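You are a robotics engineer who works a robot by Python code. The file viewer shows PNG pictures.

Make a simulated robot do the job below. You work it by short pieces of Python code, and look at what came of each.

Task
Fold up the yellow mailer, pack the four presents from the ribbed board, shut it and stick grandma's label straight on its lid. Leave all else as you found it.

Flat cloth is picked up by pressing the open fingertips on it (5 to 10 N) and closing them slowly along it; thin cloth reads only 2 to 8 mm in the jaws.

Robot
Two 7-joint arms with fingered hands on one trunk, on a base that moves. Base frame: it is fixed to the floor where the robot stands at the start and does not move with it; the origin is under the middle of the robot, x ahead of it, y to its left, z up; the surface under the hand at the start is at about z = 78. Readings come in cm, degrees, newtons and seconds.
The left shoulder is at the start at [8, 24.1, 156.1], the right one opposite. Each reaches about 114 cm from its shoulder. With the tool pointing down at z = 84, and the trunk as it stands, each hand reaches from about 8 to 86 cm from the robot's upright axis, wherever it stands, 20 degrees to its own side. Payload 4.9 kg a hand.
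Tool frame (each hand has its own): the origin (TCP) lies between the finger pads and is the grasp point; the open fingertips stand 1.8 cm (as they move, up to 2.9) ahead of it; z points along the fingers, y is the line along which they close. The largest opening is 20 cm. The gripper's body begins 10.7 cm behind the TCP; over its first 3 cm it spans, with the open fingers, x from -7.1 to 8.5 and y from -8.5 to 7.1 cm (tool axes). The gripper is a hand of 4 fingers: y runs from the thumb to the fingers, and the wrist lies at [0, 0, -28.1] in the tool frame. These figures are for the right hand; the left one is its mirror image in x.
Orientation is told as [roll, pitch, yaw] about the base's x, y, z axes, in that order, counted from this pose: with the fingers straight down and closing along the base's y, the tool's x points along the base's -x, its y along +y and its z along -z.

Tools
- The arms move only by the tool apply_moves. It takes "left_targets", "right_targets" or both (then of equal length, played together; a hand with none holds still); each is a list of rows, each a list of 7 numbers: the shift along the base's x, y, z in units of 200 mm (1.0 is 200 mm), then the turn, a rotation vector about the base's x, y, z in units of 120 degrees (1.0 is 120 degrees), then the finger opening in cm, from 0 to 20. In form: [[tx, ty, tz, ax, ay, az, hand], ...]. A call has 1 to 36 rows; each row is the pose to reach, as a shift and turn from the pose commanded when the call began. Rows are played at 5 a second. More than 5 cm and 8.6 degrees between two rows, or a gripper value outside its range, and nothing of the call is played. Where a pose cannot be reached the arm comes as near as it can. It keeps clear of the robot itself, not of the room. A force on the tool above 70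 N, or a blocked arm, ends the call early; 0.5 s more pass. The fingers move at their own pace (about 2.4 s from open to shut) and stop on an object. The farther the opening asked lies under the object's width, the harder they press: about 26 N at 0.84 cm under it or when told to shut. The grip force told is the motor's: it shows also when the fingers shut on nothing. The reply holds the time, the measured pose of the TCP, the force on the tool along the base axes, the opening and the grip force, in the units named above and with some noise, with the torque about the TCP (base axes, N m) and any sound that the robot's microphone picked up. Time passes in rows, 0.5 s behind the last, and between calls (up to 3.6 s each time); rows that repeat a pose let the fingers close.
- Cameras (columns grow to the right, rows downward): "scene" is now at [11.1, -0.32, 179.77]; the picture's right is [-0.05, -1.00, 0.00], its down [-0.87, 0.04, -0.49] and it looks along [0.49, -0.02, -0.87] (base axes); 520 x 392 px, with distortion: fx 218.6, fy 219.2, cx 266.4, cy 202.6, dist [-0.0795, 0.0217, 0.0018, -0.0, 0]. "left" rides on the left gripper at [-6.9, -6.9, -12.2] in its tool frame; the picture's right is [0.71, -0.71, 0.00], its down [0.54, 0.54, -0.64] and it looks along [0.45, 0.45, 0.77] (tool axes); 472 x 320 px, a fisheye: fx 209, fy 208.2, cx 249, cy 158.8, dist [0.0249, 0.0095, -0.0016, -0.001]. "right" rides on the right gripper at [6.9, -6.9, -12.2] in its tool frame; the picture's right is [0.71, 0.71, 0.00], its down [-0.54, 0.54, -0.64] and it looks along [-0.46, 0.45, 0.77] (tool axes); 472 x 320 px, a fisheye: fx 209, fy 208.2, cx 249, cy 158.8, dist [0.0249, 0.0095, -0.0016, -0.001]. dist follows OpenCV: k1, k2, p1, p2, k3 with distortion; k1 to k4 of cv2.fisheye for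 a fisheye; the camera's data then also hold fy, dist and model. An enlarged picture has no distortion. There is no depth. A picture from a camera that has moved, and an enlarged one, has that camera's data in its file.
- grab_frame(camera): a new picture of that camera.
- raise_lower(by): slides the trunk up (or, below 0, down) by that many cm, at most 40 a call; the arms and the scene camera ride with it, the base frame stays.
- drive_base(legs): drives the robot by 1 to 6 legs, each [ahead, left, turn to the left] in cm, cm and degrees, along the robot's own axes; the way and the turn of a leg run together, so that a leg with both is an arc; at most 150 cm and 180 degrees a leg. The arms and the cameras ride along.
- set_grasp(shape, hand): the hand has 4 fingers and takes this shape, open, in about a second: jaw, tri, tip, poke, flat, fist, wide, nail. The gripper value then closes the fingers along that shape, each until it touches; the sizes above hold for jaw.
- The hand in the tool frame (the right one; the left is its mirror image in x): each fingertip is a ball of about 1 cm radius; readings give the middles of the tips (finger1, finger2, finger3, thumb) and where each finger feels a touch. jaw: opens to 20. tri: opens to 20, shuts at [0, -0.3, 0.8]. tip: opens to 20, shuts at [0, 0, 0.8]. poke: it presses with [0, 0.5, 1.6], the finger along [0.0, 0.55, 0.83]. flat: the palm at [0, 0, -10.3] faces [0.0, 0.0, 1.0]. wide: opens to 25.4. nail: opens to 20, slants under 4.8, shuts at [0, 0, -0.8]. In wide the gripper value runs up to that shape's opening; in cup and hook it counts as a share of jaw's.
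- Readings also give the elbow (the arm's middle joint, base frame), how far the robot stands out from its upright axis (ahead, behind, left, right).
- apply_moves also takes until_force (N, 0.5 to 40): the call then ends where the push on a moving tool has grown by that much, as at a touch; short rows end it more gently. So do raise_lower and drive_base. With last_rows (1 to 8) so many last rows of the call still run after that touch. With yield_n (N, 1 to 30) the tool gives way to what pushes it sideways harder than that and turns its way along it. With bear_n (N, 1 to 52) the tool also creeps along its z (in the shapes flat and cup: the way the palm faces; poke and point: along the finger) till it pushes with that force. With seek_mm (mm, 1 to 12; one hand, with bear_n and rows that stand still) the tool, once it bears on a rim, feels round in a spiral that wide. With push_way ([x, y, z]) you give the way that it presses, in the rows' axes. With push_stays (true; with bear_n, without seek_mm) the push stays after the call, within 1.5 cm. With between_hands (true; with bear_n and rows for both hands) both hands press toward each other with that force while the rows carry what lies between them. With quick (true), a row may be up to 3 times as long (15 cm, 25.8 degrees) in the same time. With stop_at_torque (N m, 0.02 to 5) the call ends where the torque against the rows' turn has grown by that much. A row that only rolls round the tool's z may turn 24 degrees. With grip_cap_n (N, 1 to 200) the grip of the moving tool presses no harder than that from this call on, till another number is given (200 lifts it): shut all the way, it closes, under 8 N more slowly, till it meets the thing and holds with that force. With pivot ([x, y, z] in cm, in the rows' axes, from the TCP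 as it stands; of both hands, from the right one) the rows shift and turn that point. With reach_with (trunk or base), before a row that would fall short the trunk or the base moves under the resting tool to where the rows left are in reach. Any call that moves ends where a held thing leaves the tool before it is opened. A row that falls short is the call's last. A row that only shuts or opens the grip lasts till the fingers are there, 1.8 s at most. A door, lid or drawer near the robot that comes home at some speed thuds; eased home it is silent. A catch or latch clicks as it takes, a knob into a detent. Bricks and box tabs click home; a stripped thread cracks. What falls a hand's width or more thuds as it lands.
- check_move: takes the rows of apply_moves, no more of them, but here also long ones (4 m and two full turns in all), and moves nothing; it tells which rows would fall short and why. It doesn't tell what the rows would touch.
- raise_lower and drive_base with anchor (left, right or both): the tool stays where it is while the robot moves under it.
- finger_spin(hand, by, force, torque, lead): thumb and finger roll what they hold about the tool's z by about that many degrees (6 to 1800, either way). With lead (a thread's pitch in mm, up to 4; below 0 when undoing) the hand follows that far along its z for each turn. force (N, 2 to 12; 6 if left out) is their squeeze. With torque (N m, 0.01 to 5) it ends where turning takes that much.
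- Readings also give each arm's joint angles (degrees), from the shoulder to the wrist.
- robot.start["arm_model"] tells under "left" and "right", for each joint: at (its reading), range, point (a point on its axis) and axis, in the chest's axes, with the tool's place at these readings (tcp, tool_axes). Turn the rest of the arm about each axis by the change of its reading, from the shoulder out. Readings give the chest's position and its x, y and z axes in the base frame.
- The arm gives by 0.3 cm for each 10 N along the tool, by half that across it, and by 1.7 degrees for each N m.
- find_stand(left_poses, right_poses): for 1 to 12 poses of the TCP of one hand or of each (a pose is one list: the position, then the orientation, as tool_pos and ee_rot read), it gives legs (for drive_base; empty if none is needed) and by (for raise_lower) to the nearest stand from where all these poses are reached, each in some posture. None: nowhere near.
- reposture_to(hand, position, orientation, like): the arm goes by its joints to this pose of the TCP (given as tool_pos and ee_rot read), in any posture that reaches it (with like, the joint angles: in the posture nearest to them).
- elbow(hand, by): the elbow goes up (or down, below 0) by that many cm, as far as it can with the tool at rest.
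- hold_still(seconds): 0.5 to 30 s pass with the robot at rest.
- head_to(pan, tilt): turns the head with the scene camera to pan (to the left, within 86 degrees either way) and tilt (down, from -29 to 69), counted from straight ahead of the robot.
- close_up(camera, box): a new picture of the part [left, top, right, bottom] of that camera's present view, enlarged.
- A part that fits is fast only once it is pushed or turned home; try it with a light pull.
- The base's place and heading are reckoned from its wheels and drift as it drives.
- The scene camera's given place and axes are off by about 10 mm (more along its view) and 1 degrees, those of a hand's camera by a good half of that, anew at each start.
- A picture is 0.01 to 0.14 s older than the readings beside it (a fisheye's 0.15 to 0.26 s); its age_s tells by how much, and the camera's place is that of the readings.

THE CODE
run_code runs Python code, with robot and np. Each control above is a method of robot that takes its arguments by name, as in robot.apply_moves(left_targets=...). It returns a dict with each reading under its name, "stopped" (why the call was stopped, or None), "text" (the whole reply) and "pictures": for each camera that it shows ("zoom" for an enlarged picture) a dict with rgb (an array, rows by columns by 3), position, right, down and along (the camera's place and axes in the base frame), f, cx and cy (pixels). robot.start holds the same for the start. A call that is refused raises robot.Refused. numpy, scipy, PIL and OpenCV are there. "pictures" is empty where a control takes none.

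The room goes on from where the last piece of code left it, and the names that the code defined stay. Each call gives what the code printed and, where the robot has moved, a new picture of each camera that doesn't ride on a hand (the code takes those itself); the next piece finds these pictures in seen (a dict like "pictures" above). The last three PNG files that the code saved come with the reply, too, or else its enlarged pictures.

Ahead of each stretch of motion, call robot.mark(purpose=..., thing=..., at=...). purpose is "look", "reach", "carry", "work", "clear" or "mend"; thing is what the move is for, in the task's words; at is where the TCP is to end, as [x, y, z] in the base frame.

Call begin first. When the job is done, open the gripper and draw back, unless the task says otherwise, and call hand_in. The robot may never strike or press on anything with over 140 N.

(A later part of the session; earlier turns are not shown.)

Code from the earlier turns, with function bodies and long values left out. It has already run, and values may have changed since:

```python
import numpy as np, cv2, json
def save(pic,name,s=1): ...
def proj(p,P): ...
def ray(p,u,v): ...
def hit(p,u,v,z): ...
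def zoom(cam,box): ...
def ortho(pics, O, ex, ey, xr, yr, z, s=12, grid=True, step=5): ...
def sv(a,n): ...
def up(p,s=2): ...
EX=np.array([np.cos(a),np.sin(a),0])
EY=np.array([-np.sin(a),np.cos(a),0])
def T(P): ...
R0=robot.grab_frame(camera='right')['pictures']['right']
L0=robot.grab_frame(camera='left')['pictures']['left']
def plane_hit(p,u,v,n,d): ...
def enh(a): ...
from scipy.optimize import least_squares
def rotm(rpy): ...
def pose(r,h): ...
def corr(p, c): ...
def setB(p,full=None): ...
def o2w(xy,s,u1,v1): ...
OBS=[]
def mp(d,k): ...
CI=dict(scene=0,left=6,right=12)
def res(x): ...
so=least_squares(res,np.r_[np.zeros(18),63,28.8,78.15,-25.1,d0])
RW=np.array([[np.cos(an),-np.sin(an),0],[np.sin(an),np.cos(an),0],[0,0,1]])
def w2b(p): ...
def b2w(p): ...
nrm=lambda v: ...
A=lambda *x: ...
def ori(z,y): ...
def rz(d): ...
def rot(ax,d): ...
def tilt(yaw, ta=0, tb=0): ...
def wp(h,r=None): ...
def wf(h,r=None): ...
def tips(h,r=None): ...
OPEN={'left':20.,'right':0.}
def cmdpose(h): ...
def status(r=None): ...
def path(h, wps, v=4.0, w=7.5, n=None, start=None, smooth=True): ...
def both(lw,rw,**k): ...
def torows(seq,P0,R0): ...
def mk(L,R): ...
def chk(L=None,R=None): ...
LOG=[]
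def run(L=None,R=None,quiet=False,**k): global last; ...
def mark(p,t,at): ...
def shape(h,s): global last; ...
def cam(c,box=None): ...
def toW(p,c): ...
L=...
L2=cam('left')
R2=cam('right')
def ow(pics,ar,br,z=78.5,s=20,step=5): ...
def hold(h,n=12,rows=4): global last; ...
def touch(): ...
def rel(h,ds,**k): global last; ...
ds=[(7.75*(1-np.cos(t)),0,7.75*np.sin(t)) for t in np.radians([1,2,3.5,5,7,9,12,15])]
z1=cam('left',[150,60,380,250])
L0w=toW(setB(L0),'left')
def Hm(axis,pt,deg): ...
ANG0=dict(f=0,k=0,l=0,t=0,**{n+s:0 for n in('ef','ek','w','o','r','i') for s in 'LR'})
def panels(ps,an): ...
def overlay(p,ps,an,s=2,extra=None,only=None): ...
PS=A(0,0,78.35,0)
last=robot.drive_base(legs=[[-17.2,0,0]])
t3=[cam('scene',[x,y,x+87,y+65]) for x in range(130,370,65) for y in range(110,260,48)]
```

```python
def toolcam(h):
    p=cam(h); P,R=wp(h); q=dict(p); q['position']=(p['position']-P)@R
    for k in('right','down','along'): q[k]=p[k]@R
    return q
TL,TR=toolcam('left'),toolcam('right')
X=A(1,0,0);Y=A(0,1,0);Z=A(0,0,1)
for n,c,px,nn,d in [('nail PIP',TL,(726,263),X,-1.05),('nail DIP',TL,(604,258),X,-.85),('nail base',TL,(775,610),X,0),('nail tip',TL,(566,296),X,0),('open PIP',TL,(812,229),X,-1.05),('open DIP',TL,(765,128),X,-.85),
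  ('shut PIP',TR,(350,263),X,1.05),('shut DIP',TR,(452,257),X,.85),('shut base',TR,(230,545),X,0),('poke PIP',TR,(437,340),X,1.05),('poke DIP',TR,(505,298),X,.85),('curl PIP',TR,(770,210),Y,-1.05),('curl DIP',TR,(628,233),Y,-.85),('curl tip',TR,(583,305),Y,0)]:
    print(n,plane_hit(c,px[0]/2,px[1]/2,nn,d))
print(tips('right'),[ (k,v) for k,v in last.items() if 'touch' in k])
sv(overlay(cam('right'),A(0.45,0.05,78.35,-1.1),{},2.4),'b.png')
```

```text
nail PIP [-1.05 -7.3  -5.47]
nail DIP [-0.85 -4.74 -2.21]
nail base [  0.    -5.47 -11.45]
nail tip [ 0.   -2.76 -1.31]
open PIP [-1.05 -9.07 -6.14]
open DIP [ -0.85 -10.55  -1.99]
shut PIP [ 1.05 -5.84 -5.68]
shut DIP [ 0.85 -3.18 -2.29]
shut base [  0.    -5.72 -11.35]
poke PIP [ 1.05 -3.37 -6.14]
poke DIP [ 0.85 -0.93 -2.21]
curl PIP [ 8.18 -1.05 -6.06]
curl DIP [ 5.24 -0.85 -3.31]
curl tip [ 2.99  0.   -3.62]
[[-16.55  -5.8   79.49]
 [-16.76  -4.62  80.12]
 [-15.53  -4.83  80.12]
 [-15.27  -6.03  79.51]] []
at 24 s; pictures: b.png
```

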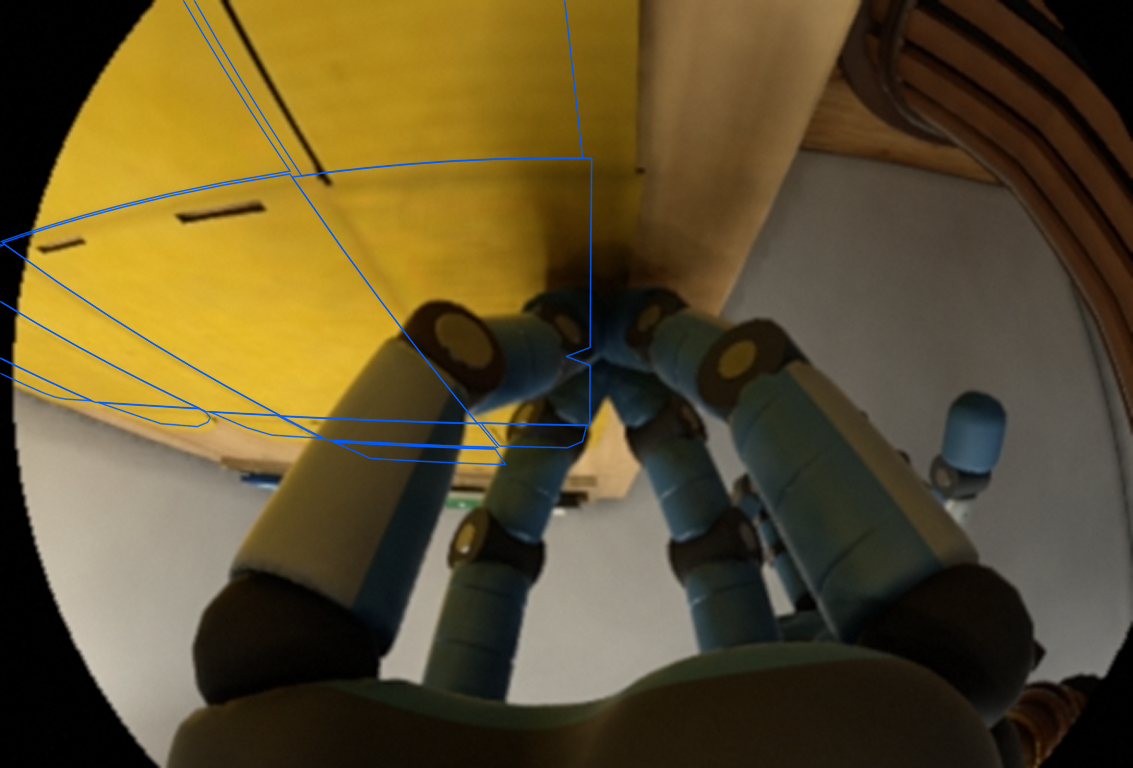

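```python
oL2=dict(P5L=(93,270),P6L=(92,653),P7L=(307,673),P8L=(326,828),P9L=(530,349),P10L=(530,569))
oR2=dict(P9R=(873,502),P10R=(873,710),P12R=(885,993),P3L=(88,258))
OBS2=list(OBS)
for c_,p,o,s,a1,b1 in(('left',L2,oL2,26,18,32),('right',R2,oR2,24,25,25)):
    for k,xy in o.items(): OBS2.append((c_,p['raw'],k,proj(p,A(a1-xy[1]/s,b1-xy[0]/s,78.5)),0.8 if c_=='left' else 1.3))
def rawtool(p,r,h):
    P,R=pose(r,h); q=dict(p); q['position']=(p['position']-P)@R
    for k in('right','down','along'): q[k]=p[k]@R
    return setB(q)
RT={'left':rawtool(L0,robot.start,'left'),'right':rawtool(R0,robot.start,'right')}
FO=[('left','x',0,(181,241)),('left','x',1,(229,139)),('left','y',0,(812,229)),('left','y',1,(765,128)),('right','y',0,(205,190)),('right','y',1,(246,104)),('right','x',0,(813,198)),('right','x',1,(762,110))]
FT=[('left',A(0,11,.8),(352,437)),('left',A(11,0,.8),(653,433)),('right',A(-11,0,.8),(350,415)),('right',A(0,11,.8),(650,413))]
def res2(x):
    c=x[:18]; u,v,z,ang=x[18:22]; d=x[22:37]; J=x[37:43].reshape(2,3); ex=np.array([np.cos(np.radians(ang)),np.sin(np.radians(ang)),0]); ey=np.array([-ex[1],ex[0],0])
    out=list(c/np.array([.8,.8,1.2,.7,.7,.7]+[.4,.4,.6,.4,.4,.4]*2))+[(z-78.35)/0.15]+[(J[0,1]-1.05)/.15,(J[1,1]-.85)/.15]
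    for cm,p,k,uv,sg in OBS2:
        if isinstance(k,str): a_,b_=mp(d,k); P=u*EX+v*EY+a_*ex+b_*ey+np.array([0,0,z])
        else: P=k
        out+=list((proj(corr(p,c[CI[cm]:CI[cm]+6]),P)-uv)/sg)
    for h,f,j,px in FO:
        s=1 if h=='right' else -1; r_,w_,z_=J[j]; P=A(s*r_,-w_,z_) if f=='x' else A(s*w_,-r_,z_)
        out+=list((proj(corr(RT[h],c[CI[h]:CI[h]+6]),P)-(A(*px)+.5)/2+.5)/1.2)
    for h,P,px in FT: out+=list((proj(corr(RT[h],c[CI[h]:CI[h]+6]),P)-(A(*px)+.5)/2+.5)/1.5)
    return np.array(out)
s2=least_squares(res2,np.r_[so.x,9.1,1.05,-6.1,10.5,.85,-2]); print(s2.x[:18].reshape(3,6),s2.x[18:22],s2.x[22:37],s2.x[37:],np.sqrt(np.mean(s2.fun[21:]**2)),s2.fun[-44:])
CAL={k:s2.x[i:i+6].copy() for k,i in CI.items()}
print(b2w(s2.x[18]*EX+s2.x[19]*EY))
sv(overlay(cam('right'),A(0.45,0.05,78.35,-1.1),{},2),'b.png'); sv(overlay(cam('scene',[195,135,330,240]),A(0.45,0.05,78.35,-1.1),{},2),'a.png')
```

```text
[[-0.32 -0.11  0.37 -0.26  0.06  0.85]
 [-0.   -0.87  0.25  0.09 -0.42  0.7 ]
 [-0.44  0.01  0.01 -0.57  0.43  0.12]] [ 63.39  29.14  78.25 -26.21] [28.15 18.19 22.57 13.93 19.61  8.05 20.32  7.33 28.55  4.2  11.72 31.3  11.3  15.73 12.17] [ 9.4   1.1  -5.7  10.87  0.86 -1.5 ] 0.7284866427248312 [ 0.55  0.36  0.59  0.23  0.37  0.84  0.28  1.25  0.06  0.48  0.32  0.4  -0.11 -1.67  1.04 -1.53  1.07 -0.76 -0.53 -0.51 -0.43 -0.94 -0.37 -0.74 -0.07  0.51
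 -0.8   0.45 -0.57  1.22  0.03  0.62 -0.9  -0.74  0.52 -0.31  1.02 -2.06 -2.27 -1.64  2.29 -1.84 -1.45 -1.58]
[-0.14 -0.16  0.  ]
at 24 s; pictures: b.png, a.png
```

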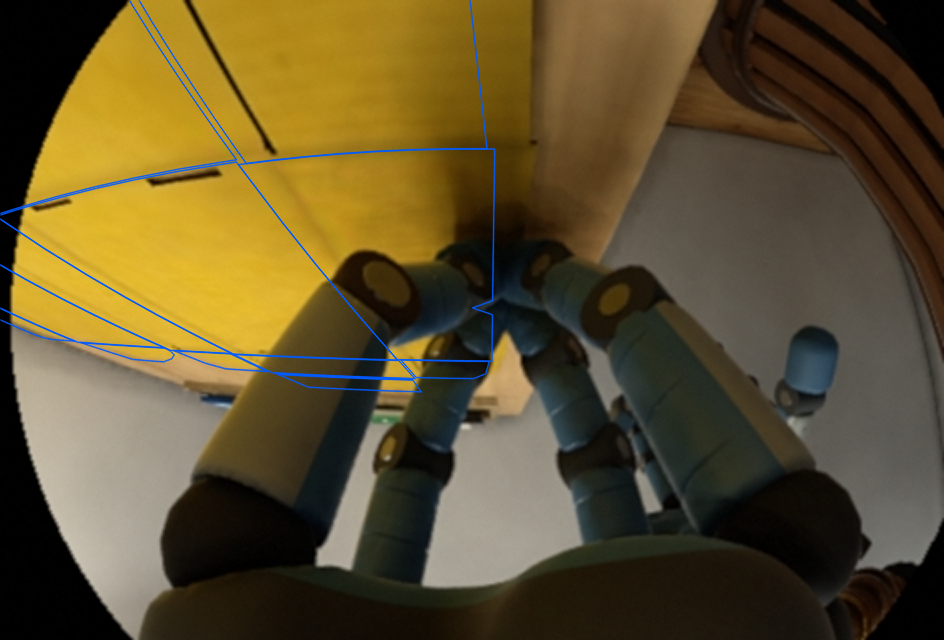

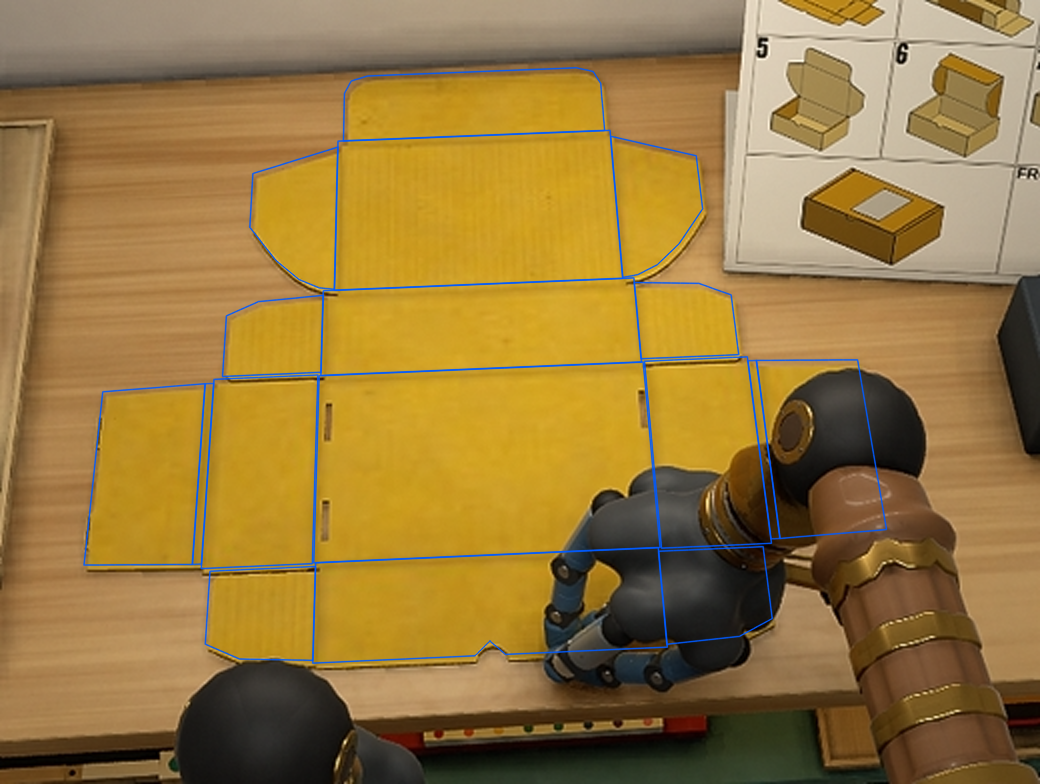

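```python
def fresh(h):
    f=setB(robot.grab_frame(camera=h)['pictures'][h]); R=f['B']@RT[h]['B'].T; U,_,Vt=np.linalg.svd(R); R=U@Vt
    return b2w(f['position']-R@RT[h]['position']),RW.T@R
for h in('left','right'):
    print(h,wp(h)[0],[fresh(h)[0] for i in range(3)])
g=robot.grab_frame(camera='scene'); print(g.keys(), b2w(g['pictures']['scene']['position']))
P,R=fresh('right'); P2,R2_=fresh('left')
ex_=np.vstack([P+np.array(last['right_fingertips'])@R.T,P2+np.array(last['left_fingertips'])@R2_.T])
sv(overlay(cam('scene',[215,195,305,262]),A(0.1,0,78.3,-1.2),{},2.4,extra=ex_),'a.png')
```

```text
left [-30.51  10.24  80.46] [array([-30.31,  10.24,  80.5 ]), array([-30.31,  10.24,  80.5 ]), array([-30.31,  10.24,  80.5 ])]
right [-15.99  -5.81  80.57] [array([-15.87,  -5.73,  80.58]), array([-15.87,  -5.73,  80.58]), array([-15.87,  -5.73,  80.58])]
dict_keys(['stopped', 'text', 'taken', 'pictures']) [-61.43  -1.71 179.84]
at 24 s; pictures: a.png
```

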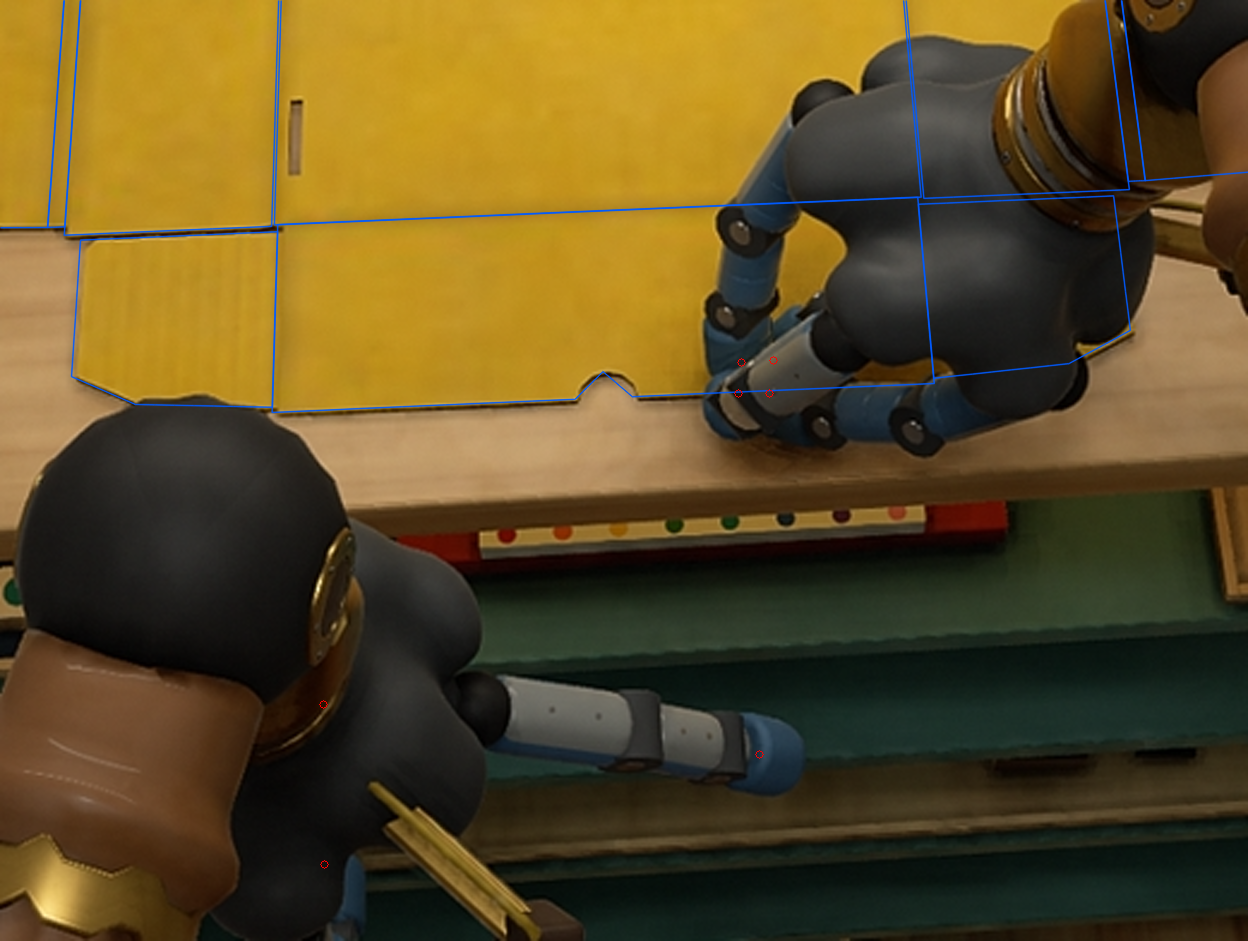

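```python
TL,TR=corr(RT['left'],CAL['left']),corr(RT['right'],CAL['right'])
for n,c,px,nn,d in [('nail PIP',TL,(726,263),X,-1.1),('nail DIP',TL,(604,258),X,-.86),('nail base',TL,(775,610),X,0),('nail tip',TL,(566,296),X,0),
  ('shut PIP',TR,(350,263),X,1.1),('shut DIP',TR,(452,257),X,.86),('shut base',TR,(230,545),X,0),('poke PIP',TR,(437,340),X,1.1),('poke DIP',TR,(505,298),X,.86),('curl PIP',TR,(770,210),Y,-1.1),('curl DIP',TR,(628,233),Y,-.86),('curl tip',TR,(583,305),Y,0)]:
    print(n,plane_hit(c,px[0]/2,px[1]/2,nn,d))
_wp=wp
def wp(h,r=None): return _wp(h,r) if r is not None else fresh(h)
def fing(kind,o):
    B=A(5.7,-11.3)
    if kind=='jaw':
        t=A(1+o/2,0.85); al=np.radians(np.interp(o,[0,20],[40,-3]))
    elif kind=='nail': 
        t=A(1+o/2,-0.8); al=np.radians(60)
    elif kind=='out': return [B,A(10.2,-6.2),A(13.1,-3.0),A(14.6,-1.3)]
    elif kind=='poke': return [B,A(3.5,-5.3),A(1.0,-1.3),A(-0.25,0.8)]
    elif kind=='curl': return [B,A(8.8,-5.4),A(5.5,-2.9),A(3.2,-3.6)]
    D=t+2.4*A(np.sin(al),-np.cos(al)); v=D-B; d=np.linalg.norm(v); L1_,L2_=6.7,4.45; d=min(d,L1_+L2_-1e-3)
    x=(L1_**2-L2_**2+d*d)/(2*d); y=np.sqrt(max(L1_**2-x*x,0)); u=nrm(v)
    return [B,B+u*x+A(u[1],-u[0])*y,D,t]
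print(fing('jaw',0),fing('jaw',20))
SH={'left':'nail','right':'jaw'}
def spheres(h,P,R,o,sh=None):
    sh=sh or SH[h]; s=1 if h=='right' else -1
    kinds={'jaw':['jaw']*4,'tip':['out','jaw','out','jaw'],'nail':['out','nail','out','nail'],'poke':['curl']*3+['poke']}[sh]
    C=[];r=[];nm=[]
    for i,(d,k) in enumerate(zip([A(s,0,0),A(0,1,0),A(-s,0,0),A(0,-1,0)],kinds)):
        J=[d*q[0]+Z*q[1] for q in fing(k,o)]; n_=['f1','f2','f3','th'][i]
        for j,(m,rr) in enumerate([(7,1.15),(5,1.05),(3,1.0)]):
            for t in np.arange(m)/m: C.append(J[j]+(J[j+1]-J[j])*t); r.append(rr+(.15 if t==0 and j<2 else 0)); nm.append(n_+'pmd'[j])
        C.append(J[3]); r.append(1.0); nm.append(n_+'tip')
        C.append(d*4.8+Z*-14); r.append(3.2); nm.append('body')
    for c_,r_,n_ in [((0,0,-15.5),5,'body'),((0,0,-20),4,'body'),((0,0,-24),4,'body'),((0,0,-28.1),4.5,'wrist'),((s*7.6,-7.6,-13.8),2.0,'cam'),((s*5.5,-5.5,-16),1.5,'cam')]: C.append(A(*c_)); r.append(r_); nm.append(n_)
    return P+np.array(C)@R.T,np.array(r),nm
from matplotlib.path import Path as MP
def pdist(C,pl):
    n=np.zeros(3)
    for i in range(len(pl)): n+=np.cross(pl[i]-pl[0],pl[(i+1)%len(pl)]-pl[0])
    n=nrm(n); u=nrm(pl[1]-pl[0]); v=np.cross(n,u); B=np.stack([u,v],1)
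    ins=MP((pl-pl[0])@B).contains_points((C-pl[0])@B); d=np.full(len(C),1e9)
    for i in range(len(pl)):
        a_,b_=pl[i],pl[(i+1)%len(pl)]; t=np.clip((C-a_)@(b_-a_)/((b_-a_)@(b_-a_)),0,1); d=np.minimum(d,np.linalg.norm(C-a_-t[:,None]*(b_-a_),axis=1))
    return np.where(ins,np.abs((C-pl[0])@n),d)
ZT=78.1; AE=-19.3
def clear(h,q,ps,an,lim=1.0,sh=None,other=None):
    C,r,nm=spheres(h,q[0],q[1],q[2],sh); out={}
    for n,pl in panels(ps,an).items():
        d=pdist(C,pl)-r-0.1
        for i in np.where(d<lim)[0]:
            k=n+':'+nm[i]; out[k]=round(float(min(out.get(k,9),d[i])),1)
    d=np.hypot(np.maximum(C[:,2]-ZT,0),np.maximum(AE-C[:,0],0))-r
    if d.min()<lim: out['table:'+nm[d.argmin()]]=round(float(d.min()),1)
    if other is not None:
        C2,r2,n2=spheres('left' if h=='right' else 'right',*other); D=np.linalg.norm(C[:,None]-C2[None],axis=2)-r[:,None]-r2[None]
        if D.min()<3: i,j=np.unravel_index(D.argmin(),D.shape); out['hands:'+nm[i]+'-'+n2[j]]=round(float(D.min()),1)
    return out
PS=A(0.1,0,78.25,-1.2)
RV=tilt(45); LP=tilt(-180,0,-45); print(LP)
Lw=[(A(-22,20,90),tilt(-125,0,-20),0),(A(8,25,88),LP,0)]
Rw=[(A(-13,-4.5,83.5),tilt(45,0,22),3),(A(-2.5,-0.5,84),RV,9),(A(-0.4,0,81.2),RV,9)]
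L,R=both(Lw,Rw); print(len(L),chk(L,R)['text'][:300])
for l,r_ in zip(L,R): print(clear('left',l,PS,{},sh='poke',other=r_),clear('right',r_,PS,{}))
```

```text
nail PIP [-1.1  -7.67 -5.04]
nail DIP [-0.86 -5.13 -1.75]
nail base [  0.    -5.81 -10.96]
nail tip [ 0.   -3.15 -0.84]
shut PIP [ 1.1  -6.05 -4.77]
shut DIP [ 0.86 -3.21 -1.16]
shut base [  0.    -5.96 -10.75]
poke PIP [ 1.1  -3.45 -5.27]
poke DIP [ 0.86 -0.84 -1.11]
curl PIP [ 8.57 -1.1  -5.33]
curl DIP [ 5.53 -0.86 -2.45]
curl tip [ 3.2 -0.  -2.8]
[array([  5.7, -11.3]), array([ 5.11, -4.63]), array([ 2.54, -0.99]), array([1.  , 0.85])] [array([  5.7, -11.3]), array([ 9.49, -5.78]), array([10.87, -1.55]), array([11.  ,  0.85])]
Traceback (most recent call last):
  File "code25", line 34, in <module>
    from matplotlib.path import Path as MP
ModuleNotFoundError: No module named 'matplotlib'
at 24 s; pictures: none, as the robot has not moved
```

```python
def fing(kind,o):
    B=A(5.75,-11.1)
    if kind=='jaw':
        t=A(1+o/2,0.85); al=np.radians(np.interp(o,[0,20],[48,-3]))
    elif kind=='nail': 
        t=A(1+o/2,-0.8); al=np.radians(62)
    elif kind=='out': return [B,A(10.2,-6.2),A(13.1,-3.0),A(14.6,-1.3)]
    elif kind=='poke': return [B,A(3.5,-5.2),A(1.0,-1.2),A(-0.25,0.8)]
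    elif kind=='curl': return [B,A(8.8,-5.4),A(5.5,-2.7),A(3.2,-3.4)]
    D=t+2.5*A(np.sin(al),-np.cos(al)); v=D-B; d=np.linalg.norm(v); L1_,L2_=6.45,4.45; d=min(d,L1_+L2_-1e-3)
    x=(L1_**2-L2_**2+d*d)/(2*d); y=np.sqrt(max(L1_**2-x*x,0)); u=nrm(v)
    return [B,B+u*x+A(u[1],-u[0])*y,D,t]
def inpoly(Q,V):
    ins=np.zeros(len(Q),bool)
    for i in range(len(V)):
        a_,b_=V[i],V[(i+1)%len(V)]
        if a_[1]==b_[1]: continue
        ins^=((a_[1]>Q[:,1])!=(b_[1]>Q[:,1]))&(Q[:,0]<a_[0]+(Q[:,1]-a_[1])*(b_[0]-a_[0])/(b_[1]-a_[1]))
    return ins
def pdist(C,pl):
    n=np.zeros(3)
    for i in range(len(pl)): n+=np.cross(pl[i]-pl[0],pl[(i+1)%len(pl)]-pl[0])
    n=nrm(n); u=nrm(pl[1]-pl[0]); v=np.cross(n,u); B=np.stack([u,v],1)
    ins=inpoly((C-pl[0])@B,(pl-pl[0])@B); d=np.full(len(C),1e9)
    for i in range(len(pl)):
        a_,b_=pl[i],pl[(i+1)%len(pl)]; t=np.clip((C-a_)@(b_-a_)/((b_-a_)@(b_-a_)),0,1); d=np.minimum(d,np.linalg.norm(C-a_-t[:,None]*(b_-a_),axis=1))
    return np.where(ins,np.abs((C-pl[0])@n),d)
ZT=78.1; AE=-19.3
def clear(h,q,ps,an,lim=1.0,sh=None,other=None):
    C,r,nm=spheres(h,q[0],q[1],q[2],sh); out={}
    for n,pl in panels(ps,an).items():
        d=pdist(C,pl)-r-0.1
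        for i in np.where(d<lim)[0]:
            k=n+':'+nm[i]; out[k]=round(float(min(out.get(k,9),d[i])),1)
    d=np.hypot(np.maximum(C[:,2]-ZT,0),np.maximum(AE-C[:,0],0))-r
    if d.min()<lim: out['table:'+nm[d.argmin()]]=round(float(d.min()),1)
    if other is not None:
        C2,r2,n2=spheres('left' if h=='right' else 'right',*other); D=np.linalg.norm(C[:,None]-C2[None],axis=2)-r[:,None]-r2[None]
        if D.min()<3: i,j=np.unravel_index(D.argmin(),D.shape); out['hands:'+nm[i]+'-'+n2[j]]=round(float(D.min()),1)
    return out
PS=A(0.1,0,78.25,-1.2)
RV=tilt(45); LP=tilt(-180,0,-45); print(LP,fing('jaw',0))
Lw=[(A(-22,20,90),tilt(-125,0,-20),0),(A(8,25,88),LP,0)]
Rw=[(A(-13,-4.5,83.5),tilt(45,0,22),3),(A(-2.5,-0.5,84),RV,9),(A(-0.4,0,81.2),RV,9)]
L,R=both(Lw,Rw); print(len(L),chk(L,R)['text'][:300])
for l,r_ in zip(L,R): print(clear('left',l,PS,{},sh='poke',other=r_),clear('right',r_,PS,{}))
```

```text
[[ 1.    0.    0.  ]
 [ 0.   -0.71 -0.71]
 [-0.    0.71 -0.71]] [array([  5.75, -11.1 ]), array([ 5.07, -4.69]), array([ 2.86, -0.82]), array([1.  , 0.85])]
14 left hand would fall short: row 14 (row 14: the arm is stretched; short by 1.9 cm and 3.0 degrees; the last pose is in reach with the trunk moved by -5.0 cm; with reach_with the robot looks for a place from which the rows are in reach)
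left fingertips at the last pose, as now bent (base frame): [[75
{} {'f:f1tip': 0.9, 'f:thtip': 0.9}
{} {}
{} {}
{} {}
{} {}
{} {}
{} {}
{} {}
{} {}
{} {}
{} {}
{} {}
{} {}
{} {}
at 24 s; pictures: scene
```

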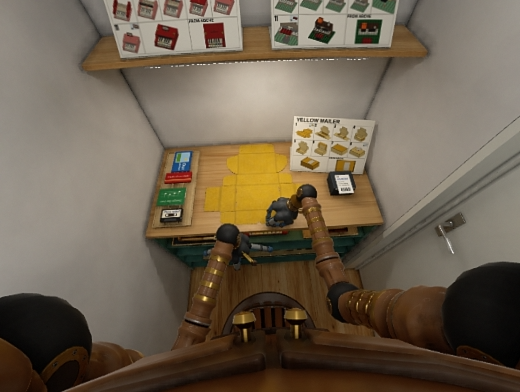

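```python
def point(psi,tau,roll=0):
    p,t=np.radians([psi,tau]); return ori(A(np.sin(t)*np.cos(p),np.sin(t)*np.sin(p),-np.cos(t)),A(np.cos(t)*np.cos(p),np.cos(t)*np.sin(p),np.sin(t)))@rz(roll)
def shape(h,s):
    global last
    last=robot.set_grasp(shape=s,hand=h); OPEN[h]={'poke':0.}.get(s,20.); SH[h]=s
LP=point(-60,45)
Lw=[(A(-18,20,86),point(-35,25),0),(A(0,22.5,84),LP,0)]
L,R=both(Lw,Rw); print(len(L),chk(L,R)['text'][:100]); print(chk(path('left',[(A(4.4,14.8,80),LP,0)]))['text'][:200])
ok=chk(L,R)['text'].startswith('every')
if ok:
    mark('reach','yellow mailer',A(-0.4,0,80.2))
    shape('left','poke')
    L,R=both(Lw,Rw); run(L,R); print(last['right_fingertips'])
    run(R=path('right',[(A(-0.4,0,79.3),RV,9)],v=0.3),until_force=6); touch(); print(tips('right'))
```

```text
10 every row is in reach
left fingertips at the last pose, as now bent (base frame): [[65.5, 19.8, 84.8
every row is in reach
left fingertips at the last pose, as now bent (base frame): [[66.0, 10.9, 80.8], [80.7, 9.6, 82.3], [95.0, 12.9, 80.7], [80.4, 13.5, 78.5]]
t 28.9 stopped: None {"left joints allow a turn about the tool's z of": [80.0, -320.0], "right joints allow a turn about the tool's z of": [310.0, -60.0]}
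left [ 0.07 22.36 83.83] z [ 0.35 -0.62 -0.7 ] y [ 0.35 -0.61  0.71] F [-0.98  0.19 -0.2 ] M [ 0.   -0.03 -0.01] open 0.01 grip 0.0 q [0.3, 15.5, 24.8, 67.4, 39.5, -79.2, -91.4] elb [-47.94  24.58 113.79]
right [-0.77  0.18 81.04] z [-0.  0. -1.] y [-0.71  0.71  0.  ] F [ 0.58  0.4  -0.6 ] M [ 0.02 -0.04  0.02] open 8.96 grip 0.0 q [-28.8, 32.7, 13.3, 47.7, -7.2, -79.9, -116.4] elb [-38.59 -12.91 120.75]
[[5.41, 0.02, 0.88], [0.04, 5.45, 0.87], [-5.47, -0.01, 0.83], [-0.02, -5.48, 0.77]]
t 30.4 stopped: stopped in row 5 (right hand): the force on the tool changed by as much as was asked; the commanded pose now lies on the row's line, as far along as the tool got {'right_touch': [None, [-0.06, 5.36, 2.01], [-5.39, -0.11, 1.95], None], "right joints allow a turn about the tool's z of": [300.0, -60.0], 'stopped in row 5 (right hand)': "the force on the tool changed by as much as was asked; the commanded pose now lies on the row's line, as far along as the tool got"}
left [ 0.16 22.44 83.8 ] z [ 0.35 -0.62 -0.7 ] y [ 0.35 -0.61  0.71] F [-0.86 -0.98  0.7 ] M [ 0.02 -0.04  0.02] open 0.01 grip 0.1 q [0.3, 15.5, 24.8, 67.4, 39.5, -79.2, -91.3] elb [-47.94  24.58 113.79]
right [-0.29  0.19 80.26] z [ 0.  0. -1.] y [-0.71  0.71  0.  ] F [-1.03  0.28  2.1 ] M [0.1  0.03 0.05] open 8.94 grip 0.0 q [-28.4, 33.3, 13.1, 45.7, -7.3, -78.2, -116.4] elb [-38.06 -13.23 120.93]
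[('right_touch', [None, [-0.06, 5.36, 2.01], [-5.39, -0.11, 1.95], None])]
[[-4.15 -3.68 79.47]
 [-4.21  4.03 79.47]
 [ 3.52  4.06 79.45]
 [ 3.6  -3.67 79.47]]
at 30 s; pictures: scene
```

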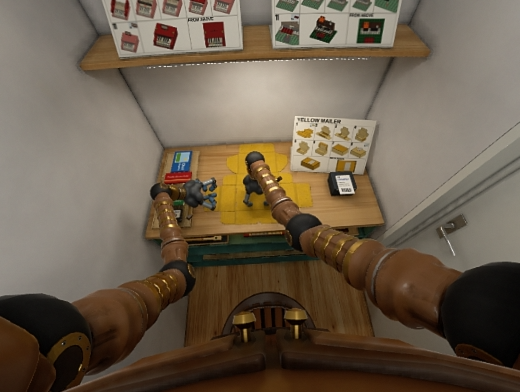

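```python
mark('work','yellow mailer',A(-17.8,0.2,80.2))
rel('right',[(0,0,-0.15),(0,0,-0.15),(-0.5,0,-0.15),(-1.5,0,-0.15),(-3,0,-0.15),(-4.5,0,-0.15),(-6,0,-0.15)],bear_n=8,push_way=[0,0,-1])
sv(overlay(cam('scene',[185,135,330,245]),A(0.1-6,0,78.25,-1.2),{},2),'a.png')
```

```text
t 32.3 stopped: None {'right_touch': [[5.32, 0.05, 1.91], [0.17, 5.31, 1.87], [-5.43, -0.01, 1.97], None], "right joints allow a turn about the tool's z of": [310.0, -60.0]}
left [ 0.13 22.42 83.82] z [ 0.35 -0.62 -0.7 ] y [ 0.35 -0.61  0.71] F [ 0.5  0.8 -0.7] M [ 0.01 -0.02 -0.04] open 0.01 grip 0.0 q [0.3, 15.6, 24.8, 67.2, 39.5, -79.1, -91.4] elb [-47.52  24.39 113.93]
right [-6.19  0.27 80.34] z [ 0.  0. -1.] y [-0.71  0.71  0.  ] F [ 2.32 -0.42  8.  ] M [0.03 0.16 0.  ] open 8.94 grip 0.0 q [-32.3, 23.6, 12.5, 61.2, -5.0, -84.0, -114.0] elb [-44.29 -14.85 116.72]
at 32 s; pictures: scene, a.png
```

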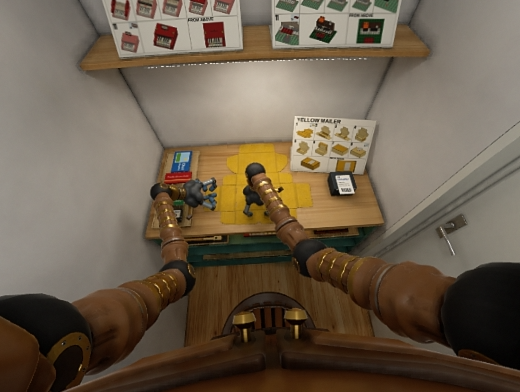

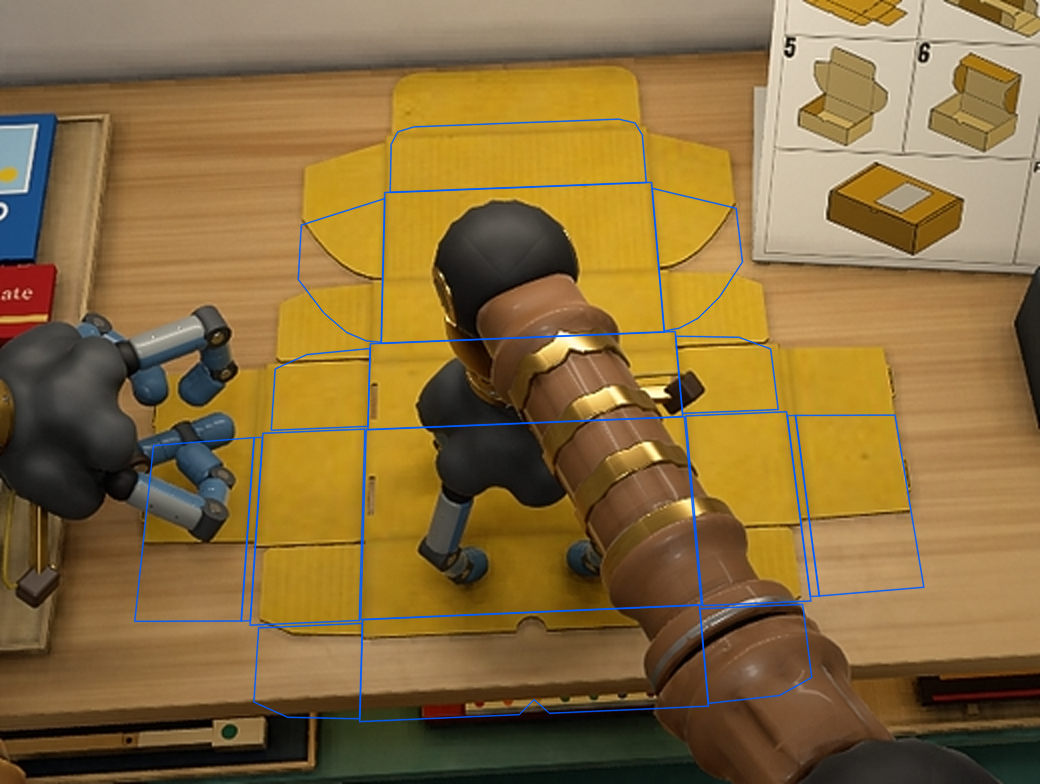

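```python
PK=A(0,0.36,0.94)
def pk(c,R,*e): return (np.asarray(c,float)-R@PK,R,0)+e
LD=point(-45,24); RD=tilt(45,12,0)
def lowtips(R,o=0):
    f=fing('jaw',o); t=f[3]+0.2*nrm(f[3]-f[2]); C=np.array([d*t[0]+Z*t[1] for d in(X,Y,-X,-Y)])@R.T; return C
Cn=lowtips(RD); k_=np.argsort(Cn[:,2])[:2]; offR=Cn[k_].mean(0); print(Cn,offR)
cL=A(9.6,24.5,ZT+0.95); cR=A(8.7,-24.5,ZT+0.95)
Lw=[pk(cL+A(-1,-0.3,3),LD),pk(cL+A(0,0,0.45),LD,1.5)]
Rw=[(A(-4,-3,83),RV,7),(cR-offR+A(-1,2,3),RD,0.3),(cR-offR+A(0,0,0.45),RD,0.3,1.5)]
L,R=both(Lw,Rw); print(len(L),chk(L,R)['text'][:200])
for l,r_ in zip(L,R): print(clear('left',l,PS,{},other=r_),clear('right',r_,PS,{}))
if chk(L,R)['text'].startswith('every'):
    mark('reach','yellow mailer',cR-offR); run(L,R); print(tips('left')[3],tips('right'))
    sv(overlay(cam('scene',[185,135,330,245]),PS,{},2),'a.png')
```

```text
[[-0.38 -0.6  -1.09]
 [-0.38  0.6  -1.09]
 [ 0.79  0.6  -0.84]
 [ 0.79 -0.6  -0.84]] [-0.38 -0.   -1.09]
10 every row is in reach
left fingertips at the last pose, as now bent (base frame): [[85.3, 18.5, 83.7], [89.6, 16.7, 85.0], [91.8, 20.7, 83.7], [89.2, 17.8, 79.4]]
right fingertips at the last pose, as
{} {}
{} {}
{} {}
{} {}
{} {}
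{} {}
{} {}
{} {}
{} {}
{'iL:thd': 0.9, 'iL:thtip': 0.8, 'table:thtip': 0.5} {'iR:f1d': 0.9, 'iR:f1tip': 0.8, 'iR:f2d': 0.8, 'iR:f2tip': 0.7, 'table:f1tip': 0.5}
t 35.0 stopped: None {"left joints allow a turn about the tool's z of": [110.0, -270.0], "right joints allow a turn about the tool's z of": [340.0, -40.0]}
left [ 9.03 25.06 80.1 ] z [ 0.28 -0.29 -0.91] y [ 0.64 -0.65  0.41] F [0.67 0.22 0.5 ] M [-0.06  0.    0.01] open 0.01 grip 0.0 q [-0.4, 29.2, 19.7, 49.7, 12.8, -66.6, -66.8] elb [-37.91  24.02 119.08]
right [  8.91 -24.83  80.33] z [ 0.21  0.   -0.98] y [-0.69  0.71 -0.14] F [-0.09 -0.49 -0.3 ] M [0.01 0.   0.05] open 0.0 grip 25.8 q [-8.7, 30.5, 15.9, 50.2, -6.9, -67.6, -139.2] elb [-37.47 -22.99 119.74]
[ 9.12 24.68 79.31] [[  8.42 -25.3   79.44]
 [  8.56 -24.02  79.33]
 [  9.93 -23.92  79.79]
 [  9.79 -25.19  79.67]]
at 35 s; pictures: scene, a.png
```

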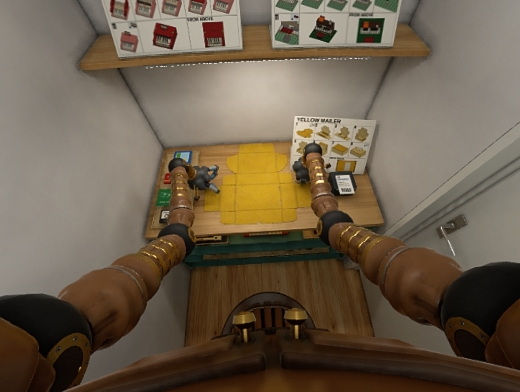

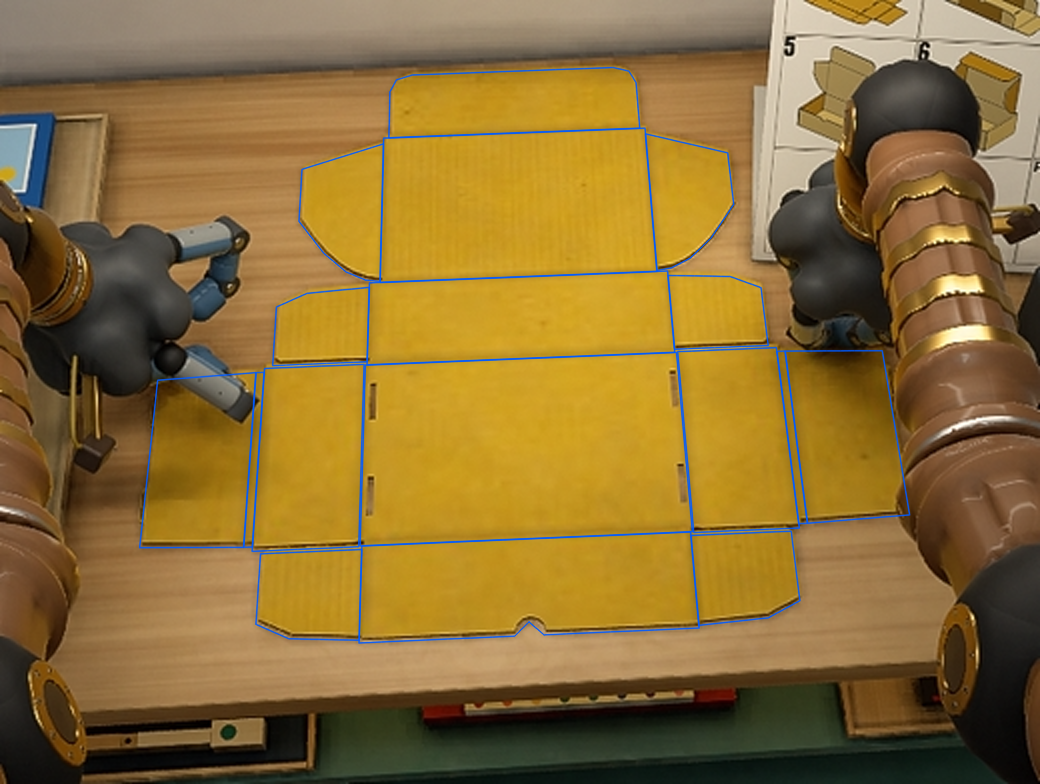

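```python
def rel2(dl,dr,**k):
    global last
    f=lambda h,ds:[[float(x) for x in np.r_[RW@np.asarray(d,float)/20,0,0,0,OPEN[h]]] for d in ds]
    last=robot.apply_moves(left_targets=f('left',dl),right_targets=f('right',dr),**k); LOG.append({a:b for a,b in last.items() if a!='pictures'}); status()
mark('work','yellow mailer',A(-8.7,-24.8,80.1))
xs=[0,0,0,0.4,1,1.8,2.8,4,5]
rel2([(-x*1.1,0,-0.2) for x in xs],[(-x*0.96,0,-0.2) for x in xs],bear_n=2.5,push_way=[0,0,-1])
print(tips('left')[3],tips('right'))
sv(overlay(cam('scene',[185,135,330,245]),A(-4.5,0,78.25,-0.3),{},2),'a.png')
```

```text
t 37.3 stopped: None {'left_touch': [None, None, None, [-0.62, -0.75, 1.29]], "left joints allow a turn about the tool's z of": [110.0, -300.0], "right joints allow a turn about the tool's z of": [350.0, -40.0]}
left [ 3.53 25.12 79.77] z [ 0.28 -0.29 -0.91] y [ 0.65 -0.65  0.4 ] F [0.64 1.2  4.1 ] M [-0.    0.01 -0.03] open 0.01 grip 0.0 q [-2.4, 20.1, 19.7, 63.1, 15.2, -70.9, -65.3] elb [-43.88  23.28 115.65]
right [  4.13 -24.7   80.35] z [ 0.21  0.   -0.98] y [-0.69  0.71 -0.15] F [-0.14 -0.85  2.8 ] M [-0.01  0.02  0.01] open 0.0 grip 25.7 q [-10.7, 22.4, 15.5, 62.6, -4.9, -72.1, -138.6] elb [-42.69 -22.75 116.27]
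[ 3.77 24.78 79.06] [[  3.67 -25.45  79.18]
 [  3.82 -24.17  79.07]
 [  5.18 -24.07  79.53]
 [  5.04 -25.34  79.41]]
at 37 s; pictures: scene, a.png
```

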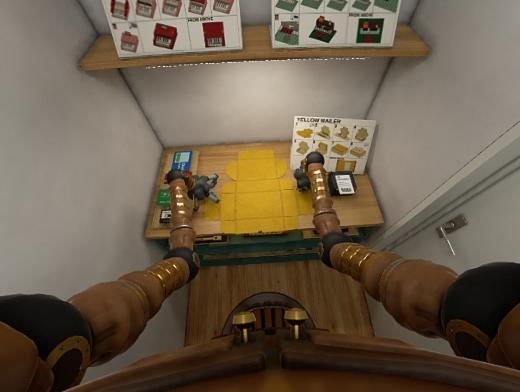

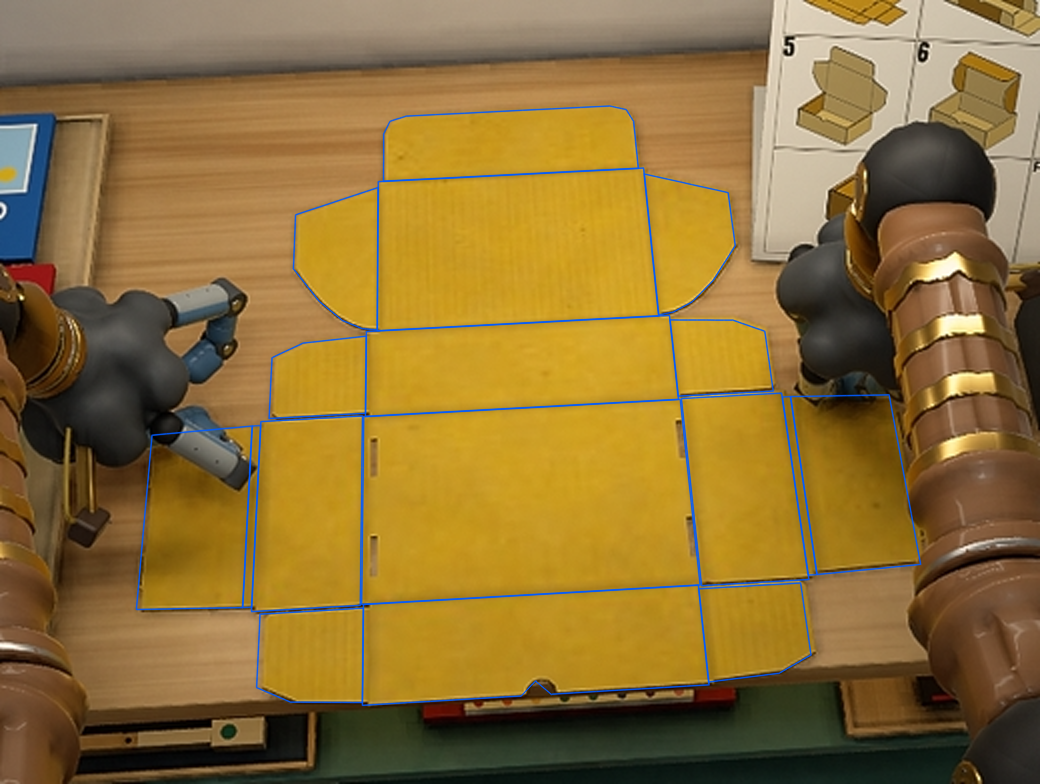

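```python
xs=[0.6,1.8,3.3,5,6.7,8.4,9.9,11.1,11.8,12]
rel2([(-x*1.008,0,0) for x in xs],[(-x*0.99,0,0) for x in xs],bear_n=2.5,push_way=[0,0,-1])
PS=A(-16.5,0,78.25,0)
sv(overlay(cam('scene',[185,150,330,265]),PS,{},2.2),'a.png')
```

```text
t 39.7 stopped: None {'left_touch': [None, None, None, [-0.64, -0.43, 1.54]], "left joints allow a turn about the tool's z of": [110.0, -230.0], "right joints allow a turn about the tool's z of": [310.0, -30.0]}
left [-8.7  25.07 79.82] z [ 0.28 -0.29 -0.91] y [ 0.65 -0.65  0.4 ] F [1.57 0.66 3.4 ] M [ 0.01 -0.02  0.05] open 0.01 grip 0.1 q [-4.8, 2.9, 18.8, 84.9, 20.0, -75.6, -61.9] elb [-56.96  23.59 111.41]
right [ -7.77 -24.67  80.31] z [ 0.21  0.   -0.98] y [-0.69  0.71 -0.14] F [ 0.44 -1.12  1.9 ] M [-0.02  0.02 -0.01] open 0.0 grip 25.9 q [-13.6, 5.3, 13.8, 85.1, -0.9, -78.0, -135.5] elb [-55.17 -24.62 111.93]
at 40 s; pictures: scene, a.png
```

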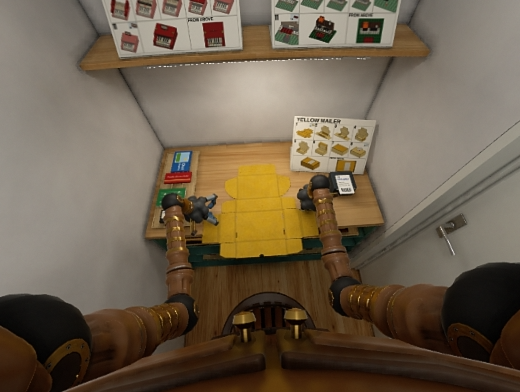

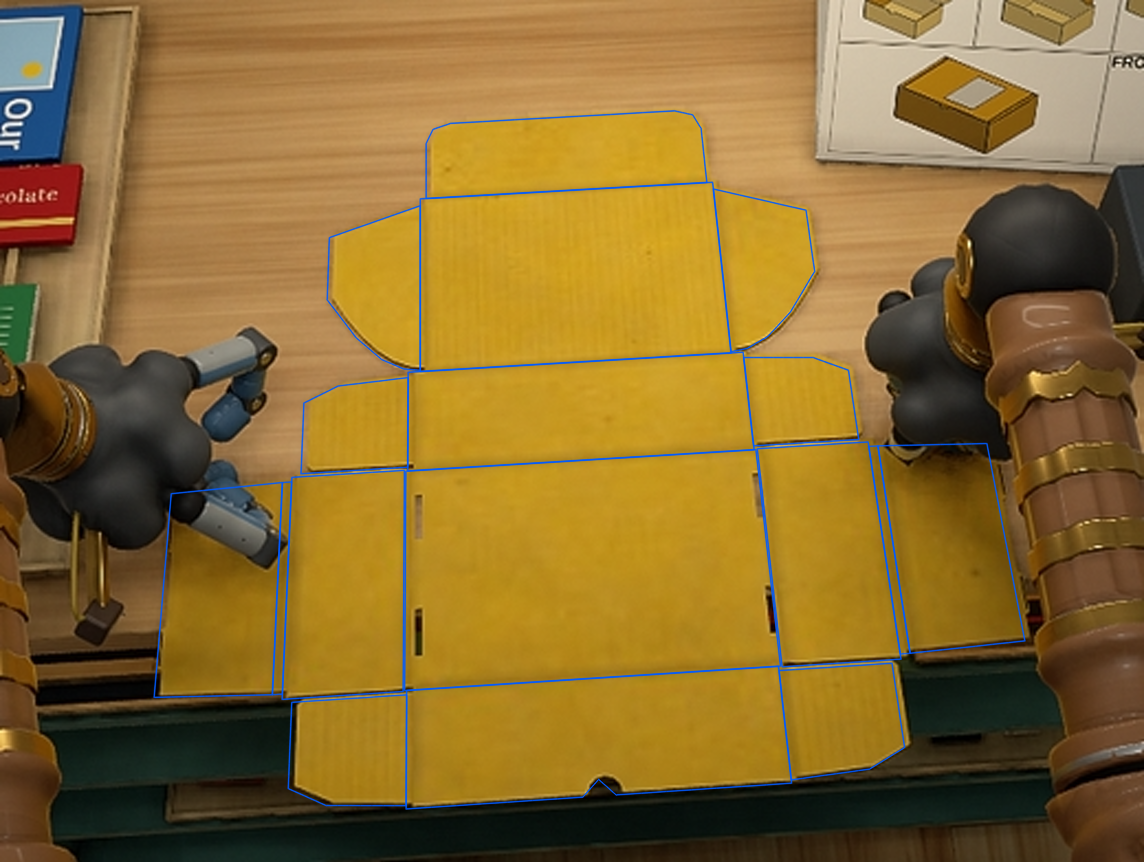

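```python
PS=A(-16.5,-0.25,78.25,0)
def rocked(ps,deg):
    pv=A(AE,0,ZT); return np.r_[pv+rot([0,1,0],-deg)@(ps[:3]-pv),ps[3]]
LP=point(-65,45)
cW=A(5.3,14.5,ZT+1.35); dirP=A(np.cos(np.radians(-65)),np.sin(np.radians(-65)),0)
cWait=cW-dirP*7.0+A(0,0,0.3)
Lw=[pk(A(-3,24.5,82),point(-55,35)),pk(cWait,LP,2.5)]
Rw=[(A(-8.5,-22,83),RD,2),(A(-17,-3.5,83.5),RV,9),(A(-18.3,-1.5,81.0),RV,9,2)]
L,R=both(Lw,Rw); print(len(L),chk(L,R)['text'][:200])
for l,r_ in zip(L,R): print(clear('left',l,PS,{},other=r_),clear('right',r_,PS,{}))
for d in(3,6,9,12): print(d,clear('left',L[-1],rocked(PS,d),dict(pitch=d)),clear('left',pk(cW,LP),rocked(PS,d),dict(pitch=d)))
```

```text
8 every row is in reach
left fingertips at the last pose, as now bent (base frame): [[78.0, 21.2, 82.9], [81.3, 18.6, 85.3], [84.8, 21.0, 82.9], [81.3, 17.7, 79.7]]
right fingertips at the last pose, as
{} {}
{} {}
{} {}
{} {}
{} {}
{} {}
{} {}
{'table:thtip': 0.7} {'floor:f1tip': 0.8, 'floor:f2tip': 0.8, 'floor:f3tip': 0.8, 'floor:thtip': 0.8}
3 {'table:thtip': 0.7} {'wL:thm': -0.0, 'wL:thd': -1.0, 'wL:thtip': -1.0, 'table:thtip': 0.4}
6 {'table:thtip': 0.7} {'ekL:f1m': 0.9, 'ekL:f1d': 0.6, 'wL:f3d': 0.4, 'wL:f3tip': 0.5, 'wL:thm': -0.2, 'wL:thd': -0.4, 'wL:thtip': 0.2, 'table:thtip': 0.4}
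9 {'table:thtip': 0.7} {'ekL:f1m': -0.1, 'ekL:f1d': -0.2, 'wL:f1d': 0.4, 'wL:f1tip': 0.3, 'wL:f3d': 0.1, 'wL:f3tip': -0.2, 'wL:thm': 0.8, 'wL:thd': 0.9, 'table:thtip': 0.4}
12 {'ekL:f1m': 0.9, 'ekL:f1d': 0.7, 'table:thtip': 0.7} {'ekL:f1m': -1.0, 'ekL:f1d': -0.4, 'wL:f1m': 1.0, 'wL:f1d': 0.2, 'wL:f1tip': 0.1, 'wL:f2d': 0.3, 'wL:f2tip': 0.0, 'wL:f3tip': 0.7, 'table:thtip': 0.4}
at 40 s; pictures: scene
```

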